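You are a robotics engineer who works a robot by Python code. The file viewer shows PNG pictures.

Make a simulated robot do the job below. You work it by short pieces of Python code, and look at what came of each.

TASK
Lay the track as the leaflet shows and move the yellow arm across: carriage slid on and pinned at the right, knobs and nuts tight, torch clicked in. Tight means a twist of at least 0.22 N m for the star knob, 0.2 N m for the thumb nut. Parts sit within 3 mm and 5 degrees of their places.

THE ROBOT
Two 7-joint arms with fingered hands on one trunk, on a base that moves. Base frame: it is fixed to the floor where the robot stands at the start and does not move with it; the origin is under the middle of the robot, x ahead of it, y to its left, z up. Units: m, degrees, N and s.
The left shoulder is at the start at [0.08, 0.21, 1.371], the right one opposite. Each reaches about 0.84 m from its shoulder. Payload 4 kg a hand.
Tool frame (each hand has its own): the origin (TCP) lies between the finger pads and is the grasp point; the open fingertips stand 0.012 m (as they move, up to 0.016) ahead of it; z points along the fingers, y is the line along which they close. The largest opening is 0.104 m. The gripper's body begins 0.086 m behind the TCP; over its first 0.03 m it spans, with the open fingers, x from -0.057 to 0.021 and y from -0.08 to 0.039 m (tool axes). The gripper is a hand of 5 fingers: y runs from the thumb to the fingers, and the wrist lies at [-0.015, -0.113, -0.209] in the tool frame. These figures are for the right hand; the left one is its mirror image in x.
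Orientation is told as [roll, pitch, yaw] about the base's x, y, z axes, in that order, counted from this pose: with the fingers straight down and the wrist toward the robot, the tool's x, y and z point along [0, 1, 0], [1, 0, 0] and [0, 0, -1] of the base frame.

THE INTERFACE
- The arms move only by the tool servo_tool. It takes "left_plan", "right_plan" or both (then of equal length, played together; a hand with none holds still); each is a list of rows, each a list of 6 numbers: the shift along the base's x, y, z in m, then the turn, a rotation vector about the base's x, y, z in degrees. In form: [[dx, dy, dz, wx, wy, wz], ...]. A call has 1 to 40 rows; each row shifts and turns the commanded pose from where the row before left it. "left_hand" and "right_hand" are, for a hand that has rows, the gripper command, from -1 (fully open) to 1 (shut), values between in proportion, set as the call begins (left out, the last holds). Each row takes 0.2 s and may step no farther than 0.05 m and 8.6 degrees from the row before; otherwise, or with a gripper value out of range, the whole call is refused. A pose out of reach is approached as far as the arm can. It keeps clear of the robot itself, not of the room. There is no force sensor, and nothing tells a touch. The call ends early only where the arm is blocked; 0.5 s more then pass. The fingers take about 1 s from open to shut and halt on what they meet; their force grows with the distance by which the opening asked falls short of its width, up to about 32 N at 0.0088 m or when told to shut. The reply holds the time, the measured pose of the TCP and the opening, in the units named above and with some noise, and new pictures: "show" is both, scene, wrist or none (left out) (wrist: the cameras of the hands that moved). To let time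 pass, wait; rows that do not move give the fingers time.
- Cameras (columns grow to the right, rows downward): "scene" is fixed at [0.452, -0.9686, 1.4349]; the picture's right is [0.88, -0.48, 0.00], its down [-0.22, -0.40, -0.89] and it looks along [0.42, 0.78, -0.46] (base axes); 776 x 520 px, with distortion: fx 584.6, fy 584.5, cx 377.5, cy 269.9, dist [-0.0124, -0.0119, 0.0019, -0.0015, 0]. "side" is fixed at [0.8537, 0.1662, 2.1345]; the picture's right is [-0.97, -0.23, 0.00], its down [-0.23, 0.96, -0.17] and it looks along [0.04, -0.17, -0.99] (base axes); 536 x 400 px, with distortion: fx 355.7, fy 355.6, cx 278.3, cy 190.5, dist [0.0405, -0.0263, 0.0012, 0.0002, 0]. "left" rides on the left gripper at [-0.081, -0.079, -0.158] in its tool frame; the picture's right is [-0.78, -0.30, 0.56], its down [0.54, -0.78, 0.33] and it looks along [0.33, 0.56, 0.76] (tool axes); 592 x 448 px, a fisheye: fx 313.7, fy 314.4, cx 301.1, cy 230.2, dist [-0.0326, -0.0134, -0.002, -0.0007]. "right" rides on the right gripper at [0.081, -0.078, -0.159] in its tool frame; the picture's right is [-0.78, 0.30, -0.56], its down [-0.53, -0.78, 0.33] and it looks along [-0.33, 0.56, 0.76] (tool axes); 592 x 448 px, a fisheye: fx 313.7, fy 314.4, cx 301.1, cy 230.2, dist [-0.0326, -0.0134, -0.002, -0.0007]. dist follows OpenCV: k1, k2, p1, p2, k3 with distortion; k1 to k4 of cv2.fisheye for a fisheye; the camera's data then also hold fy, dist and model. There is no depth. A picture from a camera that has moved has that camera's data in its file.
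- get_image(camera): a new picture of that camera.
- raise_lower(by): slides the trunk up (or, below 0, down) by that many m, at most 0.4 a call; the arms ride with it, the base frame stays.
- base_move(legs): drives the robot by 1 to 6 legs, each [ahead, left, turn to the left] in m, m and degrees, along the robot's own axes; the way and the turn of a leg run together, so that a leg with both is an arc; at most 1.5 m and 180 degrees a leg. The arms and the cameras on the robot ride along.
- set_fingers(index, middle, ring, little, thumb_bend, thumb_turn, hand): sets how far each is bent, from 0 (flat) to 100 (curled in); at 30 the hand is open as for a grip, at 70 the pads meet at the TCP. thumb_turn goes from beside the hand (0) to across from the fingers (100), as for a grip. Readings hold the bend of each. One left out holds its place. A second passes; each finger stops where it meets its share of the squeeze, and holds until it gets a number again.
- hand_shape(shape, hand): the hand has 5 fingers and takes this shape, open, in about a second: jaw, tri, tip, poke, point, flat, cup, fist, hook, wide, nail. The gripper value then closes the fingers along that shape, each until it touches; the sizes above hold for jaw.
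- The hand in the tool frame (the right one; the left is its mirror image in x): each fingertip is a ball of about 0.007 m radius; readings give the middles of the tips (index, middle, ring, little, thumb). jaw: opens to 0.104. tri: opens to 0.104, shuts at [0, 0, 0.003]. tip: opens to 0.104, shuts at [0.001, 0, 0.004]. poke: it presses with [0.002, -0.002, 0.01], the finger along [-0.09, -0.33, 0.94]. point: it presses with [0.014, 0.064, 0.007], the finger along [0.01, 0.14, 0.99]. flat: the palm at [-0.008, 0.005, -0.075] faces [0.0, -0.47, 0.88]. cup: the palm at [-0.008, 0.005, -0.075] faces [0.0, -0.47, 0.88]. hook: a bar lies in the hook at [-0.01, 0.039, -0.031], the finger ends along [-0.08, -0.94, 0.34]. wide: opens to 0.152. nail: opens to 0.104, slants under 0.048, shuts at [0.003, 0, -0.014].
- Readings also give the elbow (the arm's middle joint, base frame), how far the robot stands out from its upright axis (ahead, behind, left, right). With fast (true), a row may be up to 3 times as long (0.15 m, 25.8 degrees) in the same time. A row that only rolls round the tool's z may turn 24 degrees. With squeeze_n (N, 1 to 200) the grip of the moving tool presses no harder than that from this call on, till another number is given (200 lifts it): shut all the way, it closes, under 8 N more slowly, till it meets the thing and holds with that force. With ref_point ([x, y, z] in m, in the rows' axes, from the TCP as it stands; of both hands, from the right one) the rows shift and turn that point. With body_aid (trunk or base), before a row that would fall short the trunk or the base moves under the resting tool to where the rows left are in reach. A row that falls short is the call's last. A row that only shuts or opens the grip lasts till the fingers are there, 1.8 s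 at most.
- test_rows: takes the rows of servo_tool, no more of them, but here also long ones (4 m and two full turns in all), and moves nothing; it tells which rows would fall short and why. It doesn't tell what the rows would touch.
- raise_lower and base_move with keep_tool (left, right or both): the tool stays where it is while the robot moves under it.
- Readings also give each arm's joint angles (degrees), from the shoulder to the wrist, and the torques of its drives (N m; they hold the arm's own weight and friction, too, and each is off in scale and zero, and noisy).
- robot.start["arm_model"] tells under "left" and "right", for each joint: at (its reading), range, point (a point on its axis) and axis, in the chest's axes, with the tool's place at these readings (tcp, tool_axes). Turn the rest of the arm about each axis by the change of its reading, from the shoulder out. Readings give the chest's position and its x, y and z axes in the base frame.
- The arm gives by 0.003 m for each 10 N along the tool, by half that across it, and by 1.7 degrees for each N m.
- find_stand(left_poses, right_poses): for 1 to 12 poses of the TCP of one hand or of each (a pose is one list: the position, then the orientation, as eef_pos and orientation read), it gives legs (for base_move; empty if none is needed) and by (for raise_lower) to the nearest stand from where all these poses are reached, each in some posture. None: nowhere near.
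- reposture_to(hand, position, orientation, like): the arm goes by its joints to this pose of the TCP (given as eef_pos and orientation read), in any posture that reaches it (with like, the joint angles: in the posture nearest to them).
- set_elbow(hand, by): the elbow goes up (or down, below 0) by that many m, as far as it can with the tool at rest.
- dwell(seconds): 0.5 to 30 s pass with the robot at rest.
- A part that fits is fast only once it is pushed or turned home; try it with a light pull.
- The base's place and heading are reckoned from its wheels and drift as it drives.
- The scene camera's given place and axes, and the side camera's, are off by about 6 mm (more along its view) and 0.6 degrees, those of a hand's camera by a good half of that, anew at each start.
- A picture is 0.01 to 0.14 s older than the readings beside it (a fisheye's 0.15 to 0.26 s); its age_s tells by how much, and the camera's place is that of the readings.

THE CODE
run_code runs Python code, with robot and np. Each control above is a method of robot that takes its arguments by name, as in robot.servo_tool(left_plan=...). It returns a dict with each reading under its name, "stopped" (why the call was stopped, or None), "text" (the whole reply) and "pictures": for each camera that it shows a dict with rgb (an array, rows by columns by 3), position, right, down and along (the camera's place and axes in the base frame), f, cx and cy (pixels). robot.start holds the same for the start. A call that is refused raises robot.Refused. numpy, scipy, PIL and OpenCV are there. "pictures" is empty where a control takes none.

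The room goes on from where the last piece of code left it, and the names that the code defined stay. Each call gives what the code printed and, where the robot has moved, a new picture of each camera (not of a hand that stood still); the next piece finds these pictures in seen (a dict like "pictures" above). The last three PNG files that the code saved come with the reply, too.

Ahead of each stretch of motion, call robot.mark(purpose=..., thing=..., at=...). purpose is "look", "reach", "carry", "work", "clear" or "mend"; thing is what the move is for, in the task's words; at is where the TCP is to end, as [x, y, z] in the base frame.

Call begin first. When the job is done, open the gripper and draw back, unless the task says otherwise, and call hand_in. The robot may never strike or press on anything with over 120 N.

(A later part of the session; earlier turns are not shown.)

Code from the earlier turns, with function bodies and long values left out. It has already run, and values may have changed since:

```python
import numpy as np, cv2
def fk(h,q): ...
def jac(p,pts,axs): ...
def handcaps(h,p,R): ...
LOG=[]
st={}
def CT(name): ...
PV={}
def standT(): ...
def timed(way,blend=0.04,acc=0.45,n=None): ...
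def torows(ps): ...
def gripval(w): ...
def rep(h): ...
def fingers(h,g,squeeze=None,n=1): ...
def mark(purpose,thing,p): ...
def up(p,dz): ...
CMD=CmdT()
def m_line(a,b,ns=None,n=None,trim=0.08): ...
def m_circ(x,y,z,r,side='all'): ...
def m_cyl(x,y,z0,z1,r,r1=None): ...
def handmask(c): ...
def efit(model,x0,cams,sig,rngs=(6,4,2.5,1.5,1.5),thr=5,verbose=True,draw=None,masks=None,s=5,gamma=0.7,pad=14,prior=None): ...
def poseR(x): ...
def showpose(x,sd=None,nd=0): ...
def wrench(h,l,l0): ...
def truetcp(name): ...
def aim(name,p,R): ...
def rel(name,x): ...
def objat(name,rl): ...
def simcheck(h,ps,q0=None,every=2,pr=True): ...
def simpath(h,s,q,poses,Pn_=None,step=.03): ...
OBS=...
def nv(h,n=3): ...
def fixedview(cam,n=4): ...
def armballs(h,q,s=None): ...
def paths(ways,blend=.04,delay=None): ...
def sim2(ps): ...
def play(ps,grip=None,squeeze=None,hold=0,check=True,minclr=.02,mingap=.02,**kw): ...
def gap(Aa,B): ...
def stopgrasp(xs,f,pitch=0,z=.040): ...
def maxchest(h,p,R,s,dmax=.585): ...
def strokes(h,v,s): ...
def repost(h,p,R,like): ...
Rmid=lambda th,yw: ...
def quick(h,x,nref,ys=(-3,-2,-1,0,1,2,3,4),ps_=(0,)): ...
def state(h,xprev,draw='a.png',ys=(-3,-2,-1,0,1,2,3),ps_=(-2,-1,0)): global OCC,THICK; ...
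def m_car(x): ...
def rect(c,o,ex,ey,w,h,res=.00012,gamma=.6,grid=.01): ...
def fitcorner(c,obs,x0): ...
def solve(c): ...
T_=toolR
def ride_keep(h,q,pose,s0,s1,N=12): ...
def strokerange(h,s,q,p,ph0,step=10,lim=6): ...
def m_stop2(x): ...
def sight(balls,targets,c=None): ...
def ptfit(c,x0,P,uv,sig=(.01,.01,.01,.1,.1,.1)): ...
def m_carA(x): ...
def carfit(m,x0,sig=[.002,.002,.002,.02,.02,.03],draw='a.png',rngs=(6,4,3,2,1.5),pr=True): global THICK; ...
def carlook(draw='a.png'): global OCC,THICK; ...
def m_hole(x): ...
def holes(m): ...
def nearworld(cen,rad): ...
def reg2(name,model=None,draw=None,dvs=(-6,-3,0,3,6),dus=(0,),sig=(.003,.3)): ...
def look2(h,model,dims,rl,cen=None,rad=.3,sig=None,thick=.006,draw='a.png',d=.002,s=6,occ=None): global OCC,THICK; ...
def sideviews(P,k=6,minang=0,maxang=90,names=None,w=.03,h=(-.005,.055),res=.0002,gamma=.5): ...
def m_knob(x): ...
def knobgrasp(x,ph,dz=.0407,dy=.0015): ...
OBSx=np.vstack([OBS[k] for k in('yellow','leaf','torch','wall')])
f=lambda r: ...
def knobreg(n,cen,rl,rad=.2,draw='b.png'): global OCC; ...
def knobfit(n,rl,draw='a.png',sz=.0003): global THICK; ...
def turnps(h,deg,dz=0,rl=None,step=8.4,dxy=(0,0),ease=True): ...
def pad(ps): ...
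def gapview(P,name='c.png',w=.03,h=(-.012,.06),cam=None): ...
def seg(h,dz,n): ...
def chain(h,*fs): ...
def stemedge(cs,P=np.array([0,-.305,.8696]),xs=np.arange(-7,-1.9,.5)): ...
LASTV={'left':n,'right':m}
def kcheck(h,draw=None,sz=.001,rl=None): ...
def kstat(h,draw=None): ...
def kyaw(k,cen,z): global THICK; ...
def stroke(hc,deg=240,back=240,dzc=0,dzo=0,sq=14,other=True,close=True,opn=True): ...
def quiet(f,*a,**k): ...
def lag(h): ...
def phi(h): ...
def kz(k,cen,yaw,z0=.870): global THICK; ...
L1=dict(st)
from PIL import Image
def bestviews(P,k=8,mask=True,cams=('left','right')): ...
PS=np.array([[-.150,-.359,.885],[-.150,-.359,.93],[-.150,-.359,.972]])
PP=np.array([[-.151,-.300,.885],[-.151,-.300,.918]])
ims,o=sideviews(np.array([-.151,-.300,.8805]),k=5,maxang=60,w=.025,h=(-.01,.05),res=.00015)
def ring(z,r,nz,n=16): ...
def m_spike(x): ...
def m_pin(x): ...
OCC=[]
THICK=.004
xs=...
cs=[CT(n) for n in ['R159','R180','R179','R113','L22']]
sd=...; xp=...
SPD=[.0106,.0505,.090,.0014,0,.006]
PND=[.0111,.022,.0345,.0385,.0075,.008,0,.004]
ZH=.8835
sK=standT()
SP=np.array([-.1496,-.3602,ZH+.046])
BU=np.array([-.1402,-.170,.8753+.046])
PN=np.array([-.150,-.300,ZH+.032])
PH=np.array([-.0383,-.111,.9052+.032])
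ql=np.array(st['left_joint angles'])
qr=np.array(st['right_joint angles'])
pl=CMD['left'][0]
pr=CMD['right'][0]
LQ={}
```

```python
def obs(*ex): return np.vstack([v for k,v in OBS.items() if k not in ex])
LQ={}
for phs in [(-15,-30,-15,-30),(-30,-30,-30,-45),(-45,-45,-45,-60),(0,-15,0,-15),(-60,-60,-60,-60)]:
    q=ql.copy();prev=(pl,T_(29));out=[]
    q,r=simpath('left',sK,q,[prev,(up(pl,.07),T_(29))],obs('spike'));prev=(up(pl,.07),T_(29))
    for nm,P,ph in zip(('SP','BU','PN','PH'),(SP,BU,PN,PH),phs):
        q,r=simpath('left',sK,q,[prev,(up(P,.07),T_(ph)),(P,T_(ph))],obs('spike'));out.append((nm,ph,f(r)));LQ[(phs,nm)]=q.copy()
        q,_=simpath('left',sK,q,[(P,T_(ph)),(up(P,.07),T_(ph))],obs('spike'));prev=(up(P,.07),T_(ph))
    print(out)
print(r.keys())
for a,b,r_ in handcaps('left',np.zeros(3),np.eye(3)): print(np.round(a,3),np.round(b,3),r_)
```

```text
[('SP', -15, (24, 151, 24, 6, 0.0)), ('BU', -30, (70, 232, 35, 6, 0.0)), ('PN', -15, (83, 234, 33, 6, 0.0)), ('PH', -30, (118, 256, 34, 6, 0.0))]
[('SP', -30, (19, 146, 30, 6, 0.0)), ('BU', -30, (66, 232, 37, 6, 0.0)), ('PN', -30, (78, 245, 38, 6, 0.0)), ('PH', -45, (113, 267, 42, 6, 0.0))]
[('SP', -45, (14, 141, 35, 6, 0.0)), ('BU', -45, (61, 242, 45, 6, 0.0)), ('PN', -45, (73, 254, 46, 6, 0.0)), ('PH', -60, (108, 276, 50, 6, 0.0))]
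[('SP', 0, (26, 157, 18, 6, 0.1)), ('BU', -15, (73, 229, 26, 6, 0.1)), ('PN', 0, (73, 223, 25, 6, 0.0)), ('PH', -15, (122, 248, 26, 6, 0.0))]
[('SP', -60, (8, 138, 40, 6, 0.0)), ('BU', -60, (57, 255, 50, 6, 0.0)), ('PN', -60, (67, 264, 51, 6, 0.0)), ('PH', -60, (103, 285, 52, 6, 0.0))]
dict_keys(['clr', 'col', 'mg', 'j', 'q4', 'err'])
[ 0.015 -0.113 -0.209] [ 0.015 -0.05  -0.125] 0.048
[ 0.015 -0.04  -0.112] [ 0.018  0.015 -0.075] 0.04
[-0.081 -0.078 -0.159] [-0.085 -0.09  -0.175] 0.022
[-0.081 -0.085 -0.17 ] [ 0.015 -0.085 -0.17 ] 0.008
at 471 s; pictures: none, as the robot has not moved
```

```python
phs=(-15,-30,-15,-30)
LB=[armballs('left',LQ[(phs,n)],sK) for n in ('SP','BU','PN','PH')]
cS=fixedview('scene',1);TG=np.array([[-.14,-.17,.885],[-.038,-.111,.915],[0,-.2286,.94],[0,-.1126,.94],[-.15,-.36,.9],[-.15,-.3,.9]])
print('left sight',[sight(b,[t]) for b,t in zip(LB,TG[[4,0,5,1]])])
camR_=np.array([.081,-.078,-.159]);al=np.array([-.33,.56,.76]);rt=np.array([-.78,.30,-.56]);dn=np.array([-.53,-.78,.33])
def seen(p,R,X):
    r=(X-(p+R@camR_))@R;a=np.arccos(r@al/np.linalg.norm(r));k=313*a*(1-.033*a*a)/np.hypot(r@rt,r@dn);uv=np.array([301+k*(r@rt),230+k*(r@dn)])
    return 25<uv[0]<567 and 20<uv[1]<428 and a<1.0 and not HMR[int(uv[1]),int(uv[0])]
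HMR=handmask(CT('R194'))
q0,_=simpath('right',sK,qr.copy(),[(pr,T_(-78)),(up(pr,.07),T_(-78))],obs())
res=[]
for u in (-.35,-.25,-.1,0,.1,.18):
  for v in (-.58,-.5,-.42,-.34):
    for z in (1.0,1.1,1.2):
      for ph in (-60,-20,20,60,90):
        p=np.array([u,v,z]);q,r=simpath('right',sK,q0.copy(),[(up(pr,.07),T_(-78)),(p,T_(ph))],obs(),step=.06)
        if r['err']>.5 or r['mg']<8 or r['clr']<25 or r['col']<30: continue
        B=armballs('right',q,sK);g=min(gap(B,b) for b in LB)
        if g<.04: continue
        res.append((sight(B,TG[:4]),sight(B,TG[4:]),round(g,3),[int(seen(p,T_(ph),t)) for t in TG[:4]],(u,v,z,ph),f(r)))
res.sort(key=lambda t:-t[0])
print(len(res))
for r in res[:14]: print(r)
print()
for r in [r for r in res if sum(r[3])>=2][:14]: print(r)
```

```text
left sight [np.float64(0.006), np.float64(0.011), np.float64(0.0), np.float64(0.003)]
95
(np.float64(0.147), np.float64(0.236), np.float64(0.122), [0, 1, 1, 1], (0.18, -0.34, 1.2, 60), (132, 287, 14, 6, 0.1))
(np.float64(0.129), np.float64(0.222), np.float64(0.098), [0, 1, 1, 1], (0.18, -0.34, 1.1, 60), (127, 284, 15, 6, 0.2))
(np.float64(0.126), np.float64(0.206), np.float64(0.141), [1, 1, 1, 1], (0.1, -0.5, 1.2, 60), (125, 281, 15, 6, 0.3))
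(np.float64(0.122), np.float64(0.208), np.float64(0.115), [0, 0, 0, 0], (0.18, -0.58, 1.2, -60), (127, 303, 11, 6, 0.1))
(np.float64(0.118), np.float64(0.204), np.float64(0.115), [1, 1, 1, 1], (0.1, -0.34, 1.2, 90), (131, 279, 10, 6, 0.1))
(np.float64(0.111), np.float64(0.193), np.float64(0.121), [0, 0, 0, 0], (0.18, -0.5, 1.2, 20), (129, 293, 15, 6, 0.1))
(np.float64(0.11), np.float64(0.212), np.float64(0.069), [0, 0, 0, 0], (0.18, -0.34, 1.2, -60), (127, 313, 8, 6, 0.1))
(np.float64(0.1), np.float64(0.191), np.float64(0.089), [0, 0, 0, 0], (0.18, -0.5, 1.2, -60), (127, 307, 10, 6, 0.1))
(np.float64(0.098), np.float64(0.195), np.float64(0.074), [0, 0, 0, 0], (0.18, -0.42, 1.2, -60), (127, 307, 9, 6, 0.1))
(np.float64(0.097), np.float64(0.177), np.float64(0.114), [0, 0, 0, 0], (0.18, -0.58, 1.2, -20), (128, 299, 13, 6, 0.1))
(np.float64(0.094), np.float64(0.186), np.float64(0.085), [0, 0, 0, 0], (0.18, -0.58, 1.1, -60), (123, 302, 13, 6, 0.1))
(np.float64(0.089), np.float64(0.179), np.float64(0.086), [1, 1, 1, 1], (0.1, -0.34, 1.1, 90), (128, 274, 15, 6, 0.1))
(np.float64(0.084), np.float64(0.17), np.float64(0.093), [0, 0, 0, 0], (0.18, -0.5, 1.1, 20), (123, 289, 17, 6, 0.1))
(np.float64(0.077), np.float64(0.162), np.float64(0.092), [0, 0, 0, 0], (0.18, -0.42, 1.2, 20), (130, 293, 14, 6, 0.1))

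(np.float64(0.147), np.float64(0.236), np.float64(0.122), [0, 1, 1, 1], (0.18, -0.34, 1.2, 60), (132, 287, 14, 6, 0.1))
(np.float64(0.129), np.float64(0.222), np.float64(0.098), [0, 1, 1, 1], (0.18, -0.34, 1.1, 60), (127, 284, 15, 6, 0.2))
(np.float64(0.126), np.float64(0.206), np.float64(0.141), [1, 1, 1, 1], (0.1, -0.5, 1.2, 60), (125, 281, 15, 6, 0.3))
(np.float64(0.118), np.float64(0.204), np.float64(0.115), [1, 1, 1, 1], (0.1, -0.34, 1.2, 90), (131, 279, 10, 6, 0.1))
(np.float64(0.089), np.float64(0.179), np.float64(0.086), [1, 1, 1, 1], (0.1, -0.34, 1.1, 90), (128, 274, 15, 6, 0.1))
(np.float64(0.071), np.float64(0.149), np.float64(0.106), [1, 1, 1, 1], (0.1, -0.42, 1.2, 60), (129, 281, 14, 6, 0.1))
(np.float64(0.058), np.float64(0.121), np.float64(0.142), [1, 1, 1, 1], (0, -0.58, 1.2, 60), (115, 269, 10, 6, 0.0))
(np.float64(0.055), np.float64(0.136), np.float64(0.087), [1, 1, 1, 1], (0.1, -0.34, 1.2, 60), (133, 282, 13, 6, 0.1))
(np.float64(0.046), np.float64(0.124), np.float64(0.082), [1, 1, 1, 1], (0, -0.5, 1.0, 90), (81, 237, 17, 6, 0.1))
(np.float64(0.041), np.float64(0.111), np.float64(0.109), [1, 1, 1, 1], (0, -0.5, 1.1, 90), (114, 252, 8, 6, 0.1))
(np.float64(0.038), np.float64(0.115), np.float64(0.08), [1, 1, 1, 1], (0.1, -0.42, 1.1, 60), (126, 277, 15, 6, 0.1))
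(np.float64(0.029), np.float64(0.093), np.float64(0.119), [1, 1, 1, 1], (0, -0.58, 1.1, 60), (109, 256, 16, 6, 0.1))
(np.float64(0.029), np.float64(0.11), np.float64(0.053), [1, 1, 1, 1], (0.1, -0.42, 1.0, 60), (108, 269, 17, 6, 0.1))
(np.float64(0.021), np.float64(0.097), np.float64(0.059), [1, 1, 1, 1], (0.1, -0.34, 1.1, 60), (129, 278, 15, 6, 0.1))
at 471 s; pictures: none, as the robot has not moved
```

```python
R1=dict(st)
mark('clear','star knobs',up(CMD['left'][0],.05))
ps={'right':seg('right',0,4),'left':timed([CMD['left'],(up(CMD['left'][0],.05),CMD['left'][1],.12)])}
play(pad(ps),grip={'right':gripval(.043)},hold=2,check=False)
print('right wrench loaded vs free',[np.round(x,2) for x in wrench('right',R1,st)[:2]],st['right_joint torques'])
print(lag('right'))
```

```text
right t 472.4 p [  -0.1 -306.   911. ] err mm [-1.2 -1.7  0.1] deg [-0.53 -0.26  0.15] w 0.0438 elbow [-0.31 -0.33  1.12] q [27.5, 29.1, -55.8, 69.8, -12.7, -95.0, 100.6] cz 1.3836
left t 472.4 p [ -2.7 301.9 961.7] err mm [ 3.2 -3.9  4.9] deg [ 0.19 -0.13  0.6 ] w 0.0433 elbow [-0.4   0.24  1.09] q [56.0, 15.1, -49.2, 91.9, -3.7, -67.5, 25.7] cz 1.3836
right wrench loaded vs free [array([ 5.89,  1.53, -2.34]), array([-0.05,  0.16,  0.35])] [-0.65, 10.89, 1.5, 4.54, -0.92, -0.14, 0.02]
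(np.float64(7.8), np.float64(25.7))
at 472 s; pictures: scene, right, left, side
```

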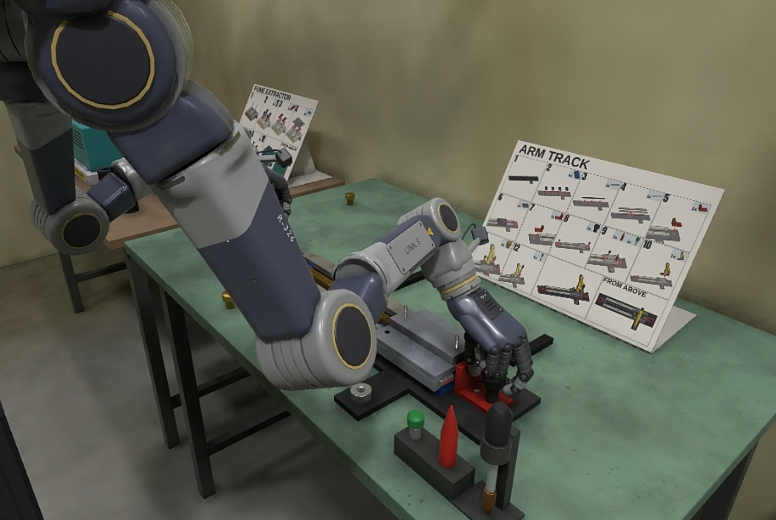

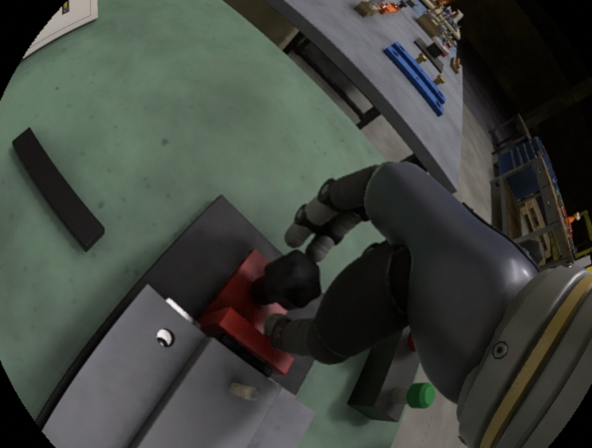

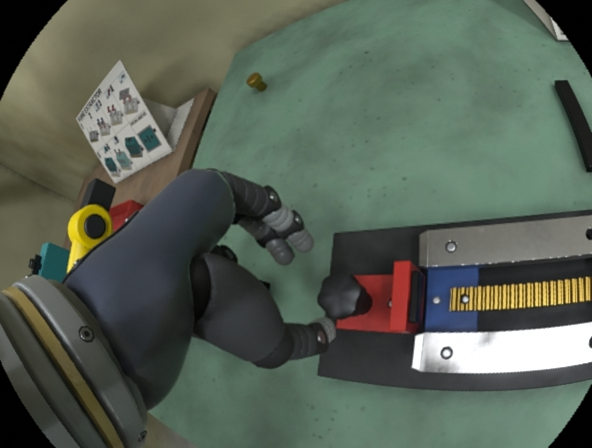

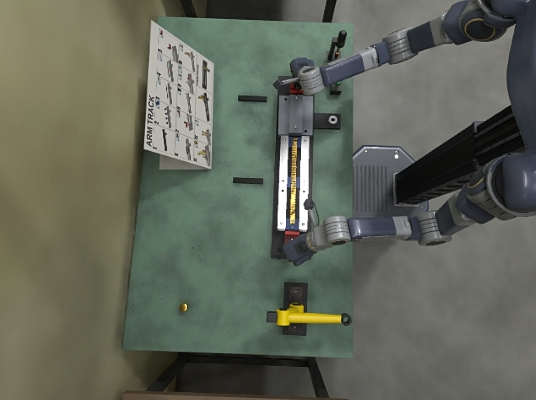

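```python
r=robot.get_image(camera='right');print([k for k in r.keys()][:40])
def twist(h,l,l0,sM=.08):
    q=np.array(l[h+'_joint angles']);p,R,pts,axs=fk(h,q);J=jac(p,pts,axs);dt=np.array(l[h+'_joint torques'])-np.array(l0[h+'_joint torques'])
    sg=np.array([.4,.5,.3,.3,.1,.12,.04]);Jt=np.c_[J.T[:,:3]@R,J.T[:,3:]@R]
    A=np.vstack([Jt/sg[:,None],np.eye(6)[3:5]/sM]);b=np.r_[-dt/sg,0,0];w=np.linalg.lstsq(A,b,rcond=None)[0];C=np.linalg.inv(A.T@A)
    print(h,'F,M tool',w.round(2),'sd',np.sqrt(np.diag(C)).round(2),'res',(A@w-b).round(1));return Jt
Jt=twist('right',R1,st);print(Jt.round(3))
Jt=twist('left',L1,LOG[-4] if isinstance(LOG[-4],dict) else LOG[-4][1])
print([ (l['t'],l['right_joint torques']) for l in LOG[-6:]])
print([ (l['t'],l['left_joint torques']) for l in LOG[-6:]])
```

```text
['stopped', 'text', 'taken', 'pictures']
right F,M tool [ 5.32 -0.1   2.26  0.   -0.   -0.44] sd [0.61 0.57 0.89 0.07 0.08 0.07] res [ 0.1 -0.3 -0.   0.1 -0.1  0.   0.   0.  -0.1]
[[-0.151  0.4    0.002  0.001 -0.004  1.   ]
 [ 0.357  0.31  -0.401 -0.653  0.757  0.003]
 [ 0.016  0.179 -0.07   0.365  0.311  0.877]
 [ 0.203 -0.16  -0.268  0.186  0.899 -0.397]
 [-0.043 -0.205  0.114  0.982 -0.184  0.043]
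 [ 0.232 -0.045  0.008  0.174  0.787 -0.593]
 [ 0.035  0.012 -0.009  0.     0.602  0.799]]
left F,M tool [ 2.3   2.54  2.42 -0.    0.06 -0.51] sd [0.48 0.93 0.99 0.08 0.08 0.07] res [ 2.  -1.4  1.   0.4  1.1  0.7 -0.3 -0.   0.8]
[(459.1, [-0.82, 6.53, 1.84, 5.48, -0.41, 0.78, 0.09]), (461.5, [-0.57, 10.38, 3.56, 4.24, 0.36, 0.53, 0.06]), (466.0, [0.2, 7.39, 2.4, 5.55, -0.79, 0.37, 0.04]), (468.2, [-0.81, 8.95, 1.71, 5.72, -0.88, 0.2, 0.2]), (470.7, [0.67, 9.8, 1.97, 3.92, -0.96, -1.65, 0.21]), (472.4, [-0.65, 10.89, 1.5, 4.54, -0.92, -0.14, 0.02])]
[(459.1, [-1.03, 6.36, 0.19, 6.24, -0.14, 1.07, -0.17]), (461.5, [-0.99, 5.1, -0.24, 6.5, 0.41, 1.03, -0.35]), (466.0, [-0.03, 6.58, 0.9, 5.33, -0.36, 0.73, -0.04]), (468.2, [0.49, 6.11, 1.19, 5.7, -0.33, 0.8, -0.06]), (470.7, [0.18, 6.46, 0.71, 5.36, -0.3, 0.82, -0.06]), (472.4, [0.25, 6.91, 1.1, 5.4, -0.34, 0.83, -0.04])]
at 472 s; pictures: none, as the robot has not moved
```

```python
OFFL=np.array([.003,-.003,.0045])
pr,Rr=CMD['right'];pl,Rl=CMD['left']
PK=np.array([.10,-.40,1.08])
SPh=SP+[0,0,.022]
def plan_sp(delay):
    return paths({'right':[(up(pr,.06),Rr,.15),(PK,T_(70),.235)],
      'left':[(np.array([-.01,.20,1.0]),T_(20),.235),(np.array([-.11,-.20,1.03]),T_(-10),.235),(up(SP,.085)-OFFL,T_(-15),.2),(SPh-OFFL,T_(-15),.1)]},delay={'left':delay})
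for d in (4,8,10,12):
    ps=plan_sp(d);print(d,sim2(ps))
```

```text
sim: min clr 0.096 at row 0 elbow [-0.31 -0.33  1.12] | min margin 14 at 1 [  28.   32.  -55.   75.  -11. -101.   97.] | max err 0.0001 | end [ 39.  72. -53.  27.  86. -88. -88.] [-0.22 -0.44  1.28]
 sim: min clr 0.01 at row 23 elbow [-0.28 -0.02  1.2 ] | min margin 23 at 14 [ -7.  33. -62.  93.  -4. -92.  64.] | max err 0.0001 | end [-56.  55. -55.  34.   6. -68.  80.] [-0.28 -0.02  1.2 ]
 rows 24 arm gap 0.019 at 20 (np.int64(2), np.int64(1)) end 0.061
4 (np.float64(0.009918113252463903), np.float64(8.898464131303501e-05), np.float64(0.018850382467391187))
 sim: min clr 0.096 at row 0 elbow [-0.31 -0.33  1.12] | min margin 14 at 1 [  28.   32.  -55.   75.  -11. -101.   97.] | max err 0.0001 | end [ 39.  72. -53.  27.  86. -88. -88.] [-0.22 -0.44  1.28]
 sim: min clr 0.01 at row 27 elbow [-0.28 -0.02  1.2 ] | min margin 23 at 18 [ -7.  33. -62.  93.  -4. -92.  64.] | max err 0.0001 | end [-56.  55. -55.  34.   6. -68.  80.] [-0.28 -0.02  1.2 ]
 rows 28 arm gap 0.019 at 24 (np.int64(2), np.int64(1)) end 0.061
8 (np.float64(0.009918113252463903), np.float64(8.898464131303501e-05), np.float64(0.018850382467391187))
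 sim: min clr 0.096 at row 0 elbow [-0.31 -0.33  1.12] | min margin 14 at 1 [  28.   32.  -55.   75.  -11. -101.   97.] | max err 0.0001 | end [ 39.  72. -53.  27.  86. -88. -88.] [-0.22 -0.44  1.28]
 sim: min clr 0.01 at row 29 elbow [-0.28 -0.02  1.2 ] | min margin 23 at 20 [ -7.  33. -62.  93.  -4. -92.  64.] | max err 0.0001 | end [-56.  55. -55.  34.   6. -68.  80.] [-0.28 -0.02  1.2 ]
 rows 30 arm gap 0.019 at 26 (np.int64(2), np.int64(1)) end 0.061
10 (np.float64(0.009918113252463903), np.float64(8.898464131303501e-05), np.float64(0.018850382467391187))
 sim: min clr 0.096 at row 0 elbow [-0.31 -0.33  1.12] | min margin 14 at 1 [  28.   32.  -55.   75.  -11. -101.   97.] | max err 0.0001 | end [ 39.  72. -53.  27.  86. -88. -88.] [-0.22 -0.44  1.28]
 sim: min clr 0.01 at row 31 elbow [-0.28 -0.02  1.2 ] | min margin 23 at 22 [ -7.  33. -62.  93.  -4. -92.  64.] | max err 0.0001 | end [-56.  55. -55.  34.   6. -68.  80.] [-0.28 -0.02  1.2 ]
 rows 32 arm gap 0.019 at 28 (np.int64(2), np.int64(1)) end 0.061
12 (np.float64(0.009918113252463903), np.float64(8.898464131303501e-05), np.float64(0.018850382467391187))
at 472 s; pictures: none, as the robot has not moved
```

```python
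for PK,ph in [((.06,-.52,1.10),70),((.08,-.50,1.14),65),((.03,-.56,1.12),75),((.02,-.55,1.05),85)]:
    PK=np.array(PK)
    ps=paths({'right':[(up(pr,.06),Rr,.15),(PK,T_(ph),.235)],
      'left':[(np.array([-.01,.20,1.0]),T_(20),.235),(np.array([-.11,-.20,1.015]),T_(-10),.235),(up(SP,.075)-OFFL,T_(-15),.2),(SPh-OFFL,T_(-15),.1)]},delay={'left':5})
    print(PK,ph,sim2(ps));q=simcheck('right',ps['right'])[-1][4];B=armballs('right',q,sK);print('   sight',[sight(B,[t]) for t in TG],[int(seen(PK,T_(ph),t)) for t in TG],'cam gap',gap(B,np.array([[-.568,-.724,1.438,.05]])))
```

```text
sim: min clr 0.096 at row 0 elbow [-0.31 -0.33  1.12] | min margin 0 at 19 [  41.   82.  -51.    2.   86.  -95. -109.] | max err 0.0019 | end [  41.   82.  -51.    2.   86.  -95. -109.] [-0.21 -0.45  1.33]
 sim: min clr 0.01 at row 23 elbow [-0.28 -0.02  1.2 ] | min margin 25 at 15 [ -9.  34. -62.  90.  -4. -90.  65.] | max err 0.0001 | end [-56.  55. -55.  34.   6. -68.  80.] [-0.28 -0.02  1.2 ]
 rows 24 arm gap 0.058 at 20 (np.int64(2), np.int64(1)) end 0.099
[ 0.06 -0.52  1.1 ] 70 (np.float64(0.009918113252463903), np.float64(0.00187152290116388), np.float64(0.0580481001396325))
 sim: min clr 0.096 at row 0 elbow [-0.31 -0.33  1.12] | min margin 0 at 19 [  41.   82.  -51.    2.   86.  -95. -109.] | max err 0.0019 | end [  41.   82.  -51.    2.   86.  -95. -109.] [-0.21 -0.45  1.33]
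Traceback (most recent call last):
  File "code278", line 5, in <module>
    print(PK,ph,sim2(ps));q=simcheck('right',ps['right'])[-1][4];B=armballs('right',q,sK);print('   sight',[sight(B,[t]) for t in TG],[int(seen(PK,T_(ph),t)) for t in TG],'cam gap',gap(B,np.array([[-.568,-.724,1.438,.05]])))
                                                                                                                                           ~~~~^^^^^^^^^^^^^
TypeError: 'dict' object is not callable
at 472 s; pictures: none, as the robot has not moved
```

```python
def vis(p,R,X,h='right'):
    m=np.array([1 if h=='right' else -1,1,1]);r=((X-p)@R)*m-camR_;a=np.arccos(r@al/np.linalg.norm(r));k=313*a*(1-.033*a*a)/np.hypot(r@rt,r@dn);uv=np.array([301+k*(r@rt),230+k*(r@dn)])
    return int(25<uv[0]<567 and 20<uv[1]<428 and a<1.0 and not HMR[int(uv[1]),int(uv[0])])
for PK,ph in [((.03,-.50,1.12),70),((.05,-.48,1.15),65),((0,-.54,1.14),70),((0,-.51,1.05),85),((.05,-.50,1.10),60)]:
    PK=np.array(PK)
    ps=paths({'right':[(up(pr,.06),Rr,.15),(PK,T_(ph),.235)],
      'left':[(np.array([-.01,.20,1.0]),T_(20),.235),(np.array([-.11,-.20,1.015]),T_(-10),.235),(up(SP,.075)-OFFL,T_(-15),.2),(SPh-OFFL,T_(-15),.1)]},delay={'left':5})
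    print(PK,ph,quiet(sim2,ps));q=simcheck('right',ps['right'])[-1][4];B=armballs('right',q,sK);print('   sight',[float(sight(B,[t])) for t in TG],[vis(PK,T_(ph),t) for t in TG],'cam gap',gap(B,np.array([[-.568,-.724,1.438,.05]])))
```

```text
[ 0.03 -0.5   1.12] 70 (np.float64(0.009918113252463903), np.float64(8.898464131303501e-05), np.float64(0.059957397724692836))
 sim: min clr 0.096 at row 0 elbow [-0.31 -0.33  1.12] | min margin 14 at 1 [  28.   32.  -55.   75.  -11. -101.   97.] | max err 0.0001 | end [ 53.  74. -52.  32.  86. -99. -93.] [-0.26 -0.49  1.29]
   sight [0.088, 0.046, 0.034, 0.03, 0.106, 0.097] [1, 1, 1, 1, 1, 1] cam gap 0.3055925771629048
[ 0.05 -0.48  1.15] 65 (np.float64(0.009918113252463903), np.float64(8.898464131303501e-05), np.float64(0.05863943669476455))
 sim: min clr 0.096 at row 0 elbow [-0.31 -0.33  1.12] | min margin 14 at 1 [  28.   32.  -55.   76.  -11. -101.   97.] | max err 0.0001 | end [ 51.  75. -49.  36.  85. -97. -84.] [-0.26 -0.48  1.29]
   sight [0.095, 0.053, 0.042, 0.036, 0.114, 0.106] [1, 1, 1, 1, 1, 1] cam gap 0.31087257818590086
[ 0.   -0.54  1.14] 70 (np.float64(0.009918113252463903), np.float64(8.898464131303501e-05), np.float64(0.07316200961469982))
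 sim: min clr 0.096 at row 0 elbow [-0.31 -0.33  1.12] | min margin 12 at 19 [  57.   77.  -51.   30.   86. -103.  -97.] | max err 0.0001 | end [  57.   77.  -51.   30.   86. -103.  -97.] [-0.28 -0.5   1.3 ]
   sight [0.085, 0.045, 0.033, 0.03, 0.101, 0.093] [1, 1, 1, 1, 1, 1] cam gap 0.28225152021783584
[ 0.   -0.51  1.05] 85 (np.float64(0.009918113252463903), np.float64(8.898464131303501e-05), np.float64(0.05195779625781886))
 sim: min clr 0.095 at row 9 elbow [-0.4  -0.4   1.13] | min margin 13 at 1 [  28.   32.  -55.   76.  -11. -102.   97.] | max err 0.0001 | end [  50.   73.  -59.   19.   89. -101. -117.] [-0.26 -0.48  1.28]
   sight [0.091, 0.048, 0.036, 0.031, 0.111, 0.102] [1, 1, 1, 1, 1, 1] cam gap 0.3185426284890585
[ 0.05 -0.5   1.1 ] 60 (np.float64(0.009918113252463903), np.float64(8.898464131303501e-05), np.float64(0.050265912484215323))
 sim: min clr 0.096 at row 0 elbow [-0.31 -0.33  1.12] | min margin 14 at 1 [  28.   32.  -55.   75.  -11. -101.   97.] | max err 0.0001 | end [ 52.  72. -51.  32.  85. -91. -86.] [-0.27 -0.48  1.28]
   sight [0.081, 0.039, 0.025, 0.021, 0.099, 0.09] [1, 1, 1, 1, 1, 1] cam gap 0.3116731046705011
at 472 s; pictures: none, as the robot has not moved
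```

```python
PK=np.array([.04,-.49,1.13])
ps=paths({'right':[(up(pr,.06),Rr,.15),(PK,T_(66),.235)],
      'left':[(np.array([-.01,.20,1.0]),T_(20),.235),(np.array([-.11,-.20,1.015]),T_(-10),.235),(up(SP,.075)-OFFL,T_(-15),.2),(SPh-OFFL,T_(-15),.08)]},delay={'left':5})
mark('reach','red spike',SP)
play(ps,hold=2,minclr=.005,mingap=.04)
def look3(h,model,dims,x0,cen=None,rad=.3,sig=None,thick=.004,draw='a.png',s=6,occ=True,rngs=(6,4,2.5,1.5)):
    """register a new hand picture on the laid track, then fit a free-standing thing"""
    global OCC,THICK
    n=nv(h);OCC=[]
    if h in LASTV and LASTV[h] in PV: PV[n]=np.r_[PV[LASTV[h]][:3],0,0,0]
    LASTV[h]=n;reg2(n,nearworld(x0[:2] if cen is None else cen,rad),draw='b.png',dvs=(-4,0,4),dus=(-4,0,4));THICK=thick;OCC=[]
    x,sd=efit(model,np.r_[x0[:6],dims],[CT(n)],(sig or [.003,.003,.001,.01,.01,0])+[0]*len(dims),rngs=rngs,thr=3,masks=[handmask(CT(n))],draw=draw,s=s);showpose(x[:6],sd)
    p,R=truetcp(n);print(' tcp',(p*1000).round(1),'rel',(rel(n,x)[0]*1000).round(1));return n,x
n,x=look3('left',m_spike,SPD,np.r_[-.1496,-.3602,ZH,0,0,0],rad=.35)
```

```text
sim: min clr 0.096 at row 0 elbow [-0.31 -0.33  1.12] | min margin 13 at 1 [  28.   32.  -55.   76.  -11. -102.   97.] | max err 0.0001 | end [ 53.  74. -50.  36.  86. -97. -87.] [-0.27 -0.48  1.29]
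 sim: min clr 0.01 at row 24 elbow [-0.28 -0.02  1.2 ] | min margin 25 at 15 [ -6.  32. -63.  92.  -5. -90.  64.] | max err 0.0001 | end [-56.  55. -55.  34.   6. -68.  80.] [-0.28 -0.02  1.2 ]
 rows 25 arm gap 0.058 at 21 (np.int64(2), np.int64(1)) end 0.089
Traceback (most recent call last):
  File "code280", line 5, in <module>
    play(ps,hold=2,minclr=.005,mingap=.04)
    ~~~~^^^^^^^^^^^^^^^^^^^^^^^^^^^^^^^^^^
  File "code96", line 27, in play
    r=upd(robot.servo_tool(**a,**kw))
          ~~~~~~~~~~~~~~~~^^^^^^^^^^
Refused: row 4 steps farther than a row can; nothing moved
at 472 s; pictures: scene, side
```

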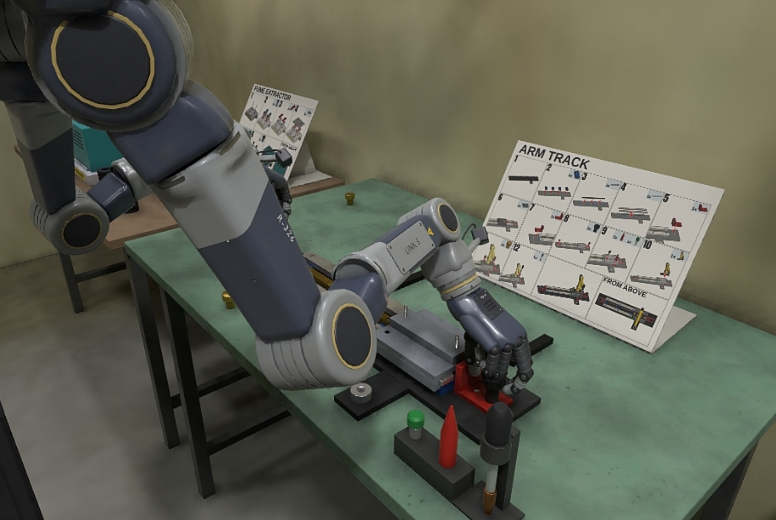

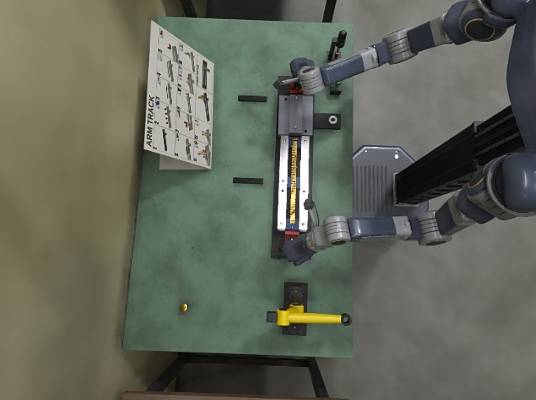

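```python
def okrows(p):
    r=np.array(torows(p));return np.linalg.norm(r[:,:3],axis=1).max()<.0495 and np.linalg.norm(r[:,3:],axis=1).max()<8.55
def timed2(w,blend=.04):
    p=timed(w,blend);n=len(p)-1
    while not okrows(p): n+=1;p=timed(w,blend,n=n)
    return p
def paths(ways,blend=.04,delay=None):
    ps={h:timed2([CMD[h]]+list(w),blend) for h,w in ways.items()};delay=delay or {}
    return pad({h:[p[0]]*delay.get(h,0)+p for h,p in ps.items()})
def look3(h,model,dims,x0,cen=None,rad=.3,sig=None,thick=.004,draw='a.png',s=6,rngs=(6,4,2.5,1.5)):
    global OCC,THICK
    n=nv(h);OCC=[]
    if h in LASTV and LASTV[h] in PV: PV[n]=np.r_[PV[LASTV[h]][:3],0,0,0]
    LASTV[h]=n;reg2(n,nearworld(x0[:2] if cen is None else cen,rad),draw='b.png',dvs=(-4,0,4),dus=(-4,0,4));THICK=thick;OCC=[]
    x,sd=efit(model,np.r_[x0[:6],dims],[CT(n)],(sig or [.003,.003,.001,.01,.01,0])+[0]*len(dims),rngs=rngs,thr=3,masks=[handmask(CT(n))],draw=draw,s=s);showpose(x[:6],sd)
    p,R=truetcp(n);print(' tcp',(p*1000).round(1),'rel',(rel(n,x)[0]*1000).round(1));return n,x
ps=paths({'right':[(up(pr,.06),Rr,.15),(PK,T_(66),.235)],
      'left':[(np.array([-.01,.20,1.0]),T_(20),.235),(np.array([-.11,-.20,1.015]),T_(-10),.235),(up(SP,.075)-OFFL,T_(-15),.2),(SPh-OFFL,T_(-15),.08)]},delay={'left':5})
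mark('reach','red spike',SP)
play(ps,hold=2,minclr=.005,mingap=.04)
n,x=look3('left',m_spike,SPD,np.r_[-.1496,-.3602,ZH,0,0,0],rad=.35)
```

```text
sim: min clr 0.095 at row 0 elbow [-0.31 -0.33  1.12] | min margin 13 at 2 [  31.   32.  -56.   81.  -11. -102.   90.] | max err 0.0001 | end [ 53.  74. -50.  36.  86. -97. -87.] [-0.27 -0.48  1.29]
 sim: min clr 0.01 at row 24 elbow [-0.28 -0.02  1.2 ] | min margin 25 at 15 [ -6.  32. -63.  92.  -5. -90.  64.] | max err 0.0001 | end [-56.  55. -55.  34.   6. -68.  80.] [-0.28 -0.02  1.2 ]
 rows 25 arm gap 0.058 at 21 (np.int64(2), np.int64(1)) end 0.089
right t 478.7 p [  40.7 -491.1 1130. ] err mm [ 0.7 -1.1  0. ] deg [ 0.85 -0.05 -0.3 ] w 0.0438 elbow [-0.27 -0.49  1.28] q [53.8, 73.3, -50.1, 37.0, 86.0, -97.4, -86.2] cz 1.3842
left t 478.7 p [-149.1 -360.   951.8] err mm [ 3.5 -2.8  4.8] deg [ 0.12 -0.34  0.4 ] w 0.0433 elbow [-0.28 -0.01  1.21] q [-55.5, 55.6, -55.7, 35.3, 6.3, -68.9, 80.6] cz 1.3842
n 241 of 257 mad 0.14 inl 0.94
L196 [-151.9 -359.7  949.8] cmd [-0.7  2.5 -2.8] [-0.36  0.17 -0.14] cam [ 1.8 -1.5  0.8] [-0.25 -0.07  0.21] read [ 2.8 -0.3  2. ] [-0.24 -0.17  0.26]
n 119 of 120 mad 0.27 inl 0.72
pos [-150.2  -360.65  883.32] rpy [ 0.31 -0.14  0.  ] dims [] sd [0.34 0.2  0.77] [0.17 0.23 0.  ]
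 tcp [-151.9 -359.7  949.8] rel [-0.9  1.8 66.5]
at 479 s; pictures: scene, right, left, side, b.png, a.png
```

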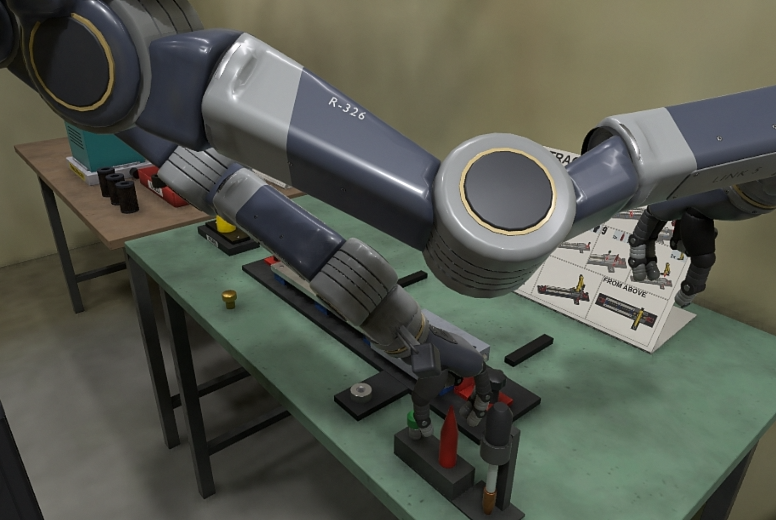

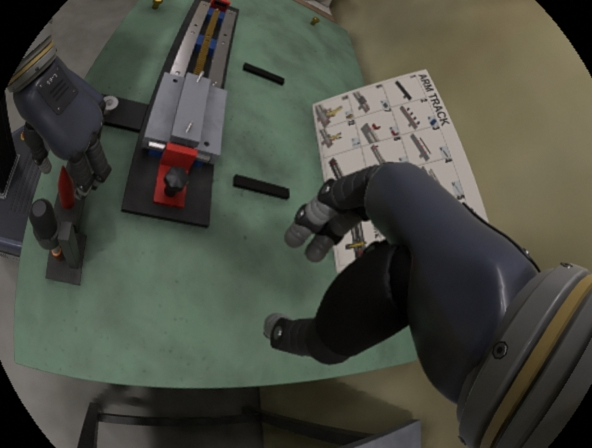

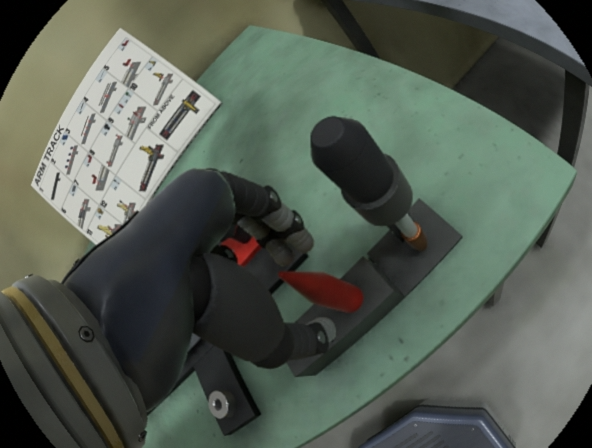

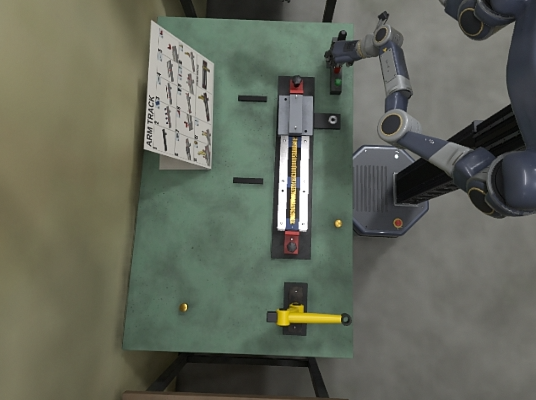

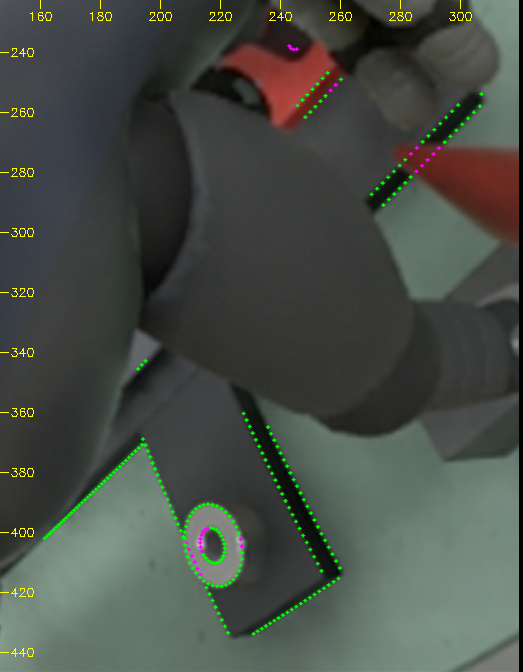

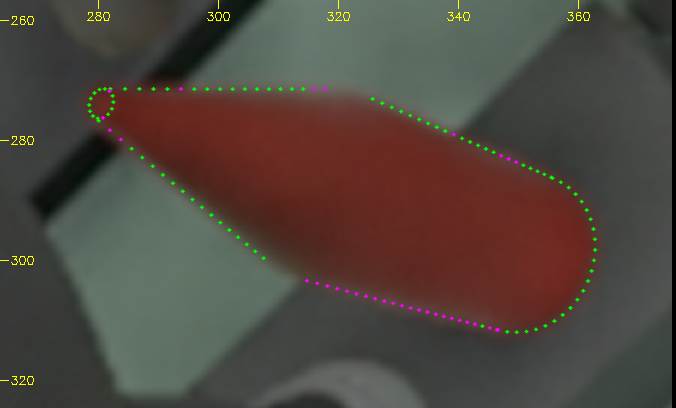

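```python
p,R=aim(n,np.r_[x[:2],ZH+.046],T_(-15))
play(paths({'left':[(p,R,.05)]}),hold=1,check=False)
fingers('left',1,squeeze=14)
print(np.round(np.array(st['left_fingertips'])[[0,1,4]]*1000,1).tolist(),st['left_joint torques']);rep('left')
robot.dwell(seconds=.5)
n,x=look3('left',m_spike,SPD,x,rad=.35);LG0=dict(st)
```

```text
left t 479.5 p [-147.8 -360.9  930. ] err mm [ 3.1 -2.7  3.3] deg [ 0.19 -0.02  0.43] w 0.0433 elbow [-0.28 -0.02  1.2 ] q [-57.4, 55.5, -55.1, 30.0, 6.3, -64.6, 81.4] cz 1.3843
left t 481.2 p [-147.9 -361.   929.8] err mm [ 3.  -2.9  3.1] deg [ 0.19 -0.02  0.43] w 0.0133 elbow [-0.28 -0.02  1.2 ] q [-57.5, 55.5, -55.1, 29.9, 6.3, -64.6, 81.5] cz 1.3842
[66.0, 67.0, 96.0, 97.0, 62.0, 100.0] [[-0.0094, 0.0114, 0.0046], [0.0091, 0.0122, 0.0049], [0.0254, -0.0072, -0.057], [0.0358, -0.0084, -0.0634], [0.0001, -0.0183, 0.0027]]
[[-9.4, 11.4, 4.6], [9.1, 12.2, 4.9], [0.1, -18.3, 2.7]] [-0.39, 15.08, 1.14, 3.07, -0.69, 0.32, -0.05]
left t 481.2 p [-147.9 -361.   929.8] err mm [ 3.  -2.9  3.1] deg [ 0.19 -0.02  0.43] w 0.0133 elbow [-0.28 -0.02  1.2 ] q [-57.5, 55.5, -55.1, 29.9, 6.3, -64.6, 81.5] cz 1.3842
n 172 of 196 mad 0.15 inl 0.91
L197 [-149.6 -359.8  929.4] cmd [-1.2  1.6 -2.6] [-0.35 -0.15 -0.43] cam [ 2.2 -2.9  1.4] [-0.19 -0.25  0.08] read [ 1.7 -1.2  0.4] [-0.15 -0.17  0.  ]
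n 76 of 79 mad 0.18 inl 0.87
pos [-150.96 -359.53  883.79] rpy [ 0.57 -0.21  0.  ] dims [] sd [0.33 0.21 0.76] [0.19 0.26 0.  ]
 tcp [-149.6 -359.8  929.4] rel [-0.  -1.1 45.6]
at 482 s; pictures: scene, left, side, b.png, a.png
```

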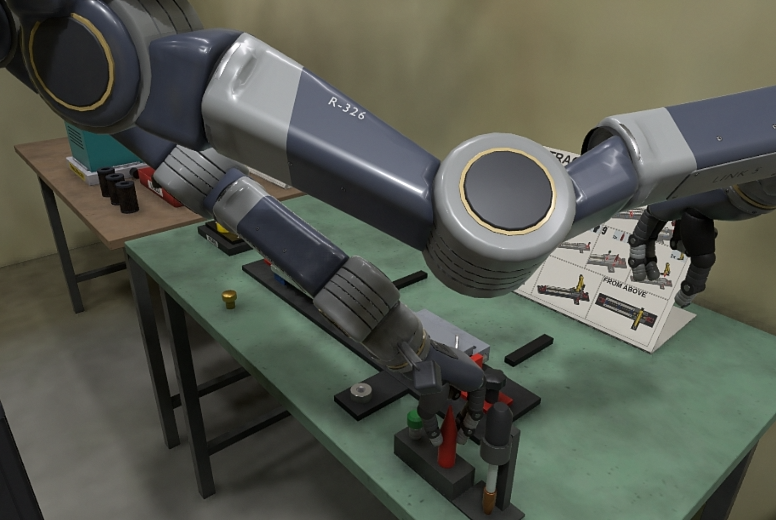

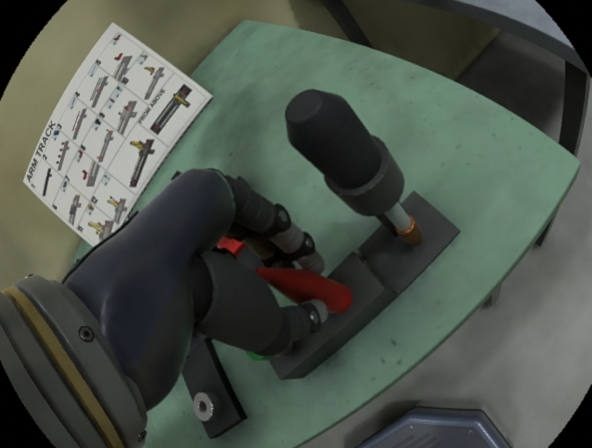

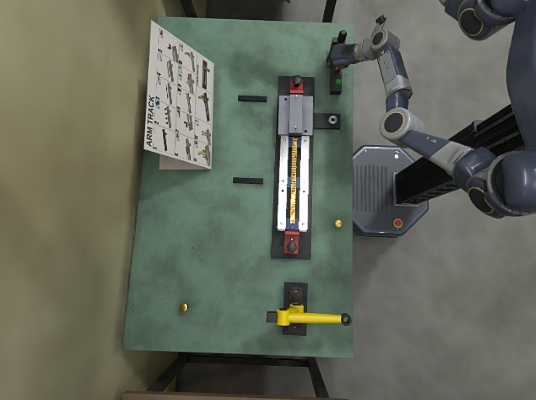

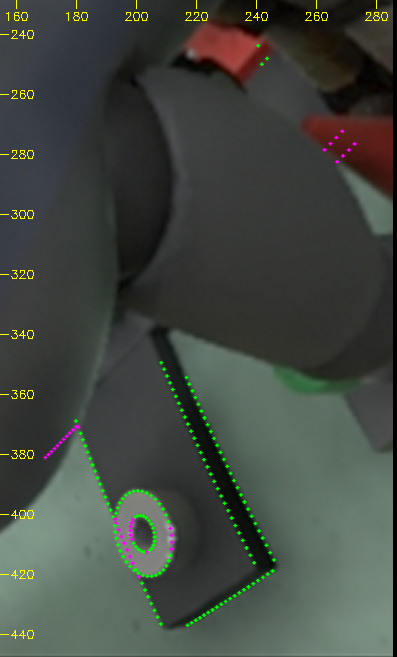

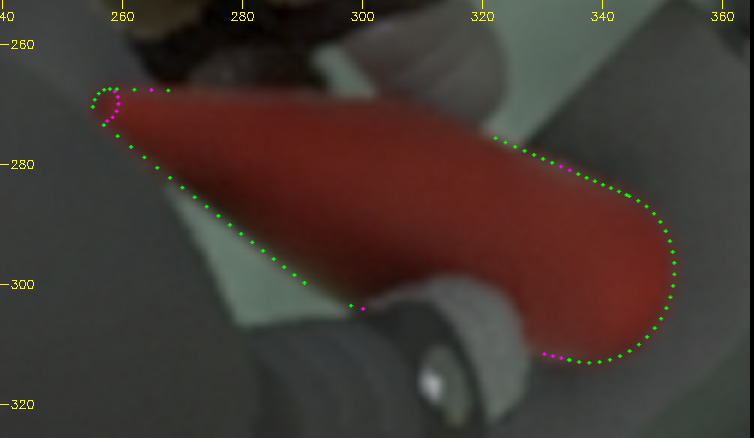

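```python
RLS=rel(n,x);p,R=CMD['left']
mark('carry','red spike',BU)
play(paths({'left':[(up(p,.045),R,.06)]}),hold=2,check=False)
print(np.round(np.array(st['left_fingertips'])[[0,1,4]]*1000,1).tolist(),st['left_joint torques'])
k=nv('left');PV[k]=np.r_[PV[n][:3],0,0,0];LASTV['left']=k;THICK=.004;OCC=[]
x2,sd=efit(m_spike,np.r_[objat(k,RLS),SPD],[CT(k)],[.002,.002,.001,.05,.05,0]+[0]*6,rngs=(6,4,2.5,1.5),thr=3,masks=[handmask(CT(k))],draw='a.png',s=6,pad=35);showpose(x2[:6],sd)
cs=fixedview('scene');P=x2[:3];ims=[]
for c in (CT(k),cs):
    r=P-c['position'];e=np.cross(r,[0,0,1.]);e/=np.linalg.norm(e);ims.append(rect(c,P,e,np.array([0,0,1.]),(-.03,.03),(-.06,.1),res=.0002,gamma=.6))
Image.fromarray(np.hstack(ims)).save('b.png')
```

```text
left t 483.3 p [-148.  -360.8  977.4] err mm [ 2.9 -2.7  5.7] deg [0.1  0.01 0.43] w 0.0107 elbow [-0.27 -0.01  1.21] q [-53.8, 56.3, -54.2, 39.8, 6.3, -72.8, 78.5] cz 1.3843
[[-10.0, 9.5, 5.2], [9.5, 11.1, 4.2], [-0.5, -16.6, 2.9]] [0.48, 15.2, 1.65, 3.9, -0.83, 0.28, -0.1]
n 74 of 76 mad 0.22 inl 0.68
pos [-150.69 -359.52  929.74] rpy [ 0.3  -0.59  0.11] dims [] sd [0.4  0.22 0.89] [0.23 0.31 0.  ]
at 483 s; pictures: scene, left, side, a.png, b.png
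```

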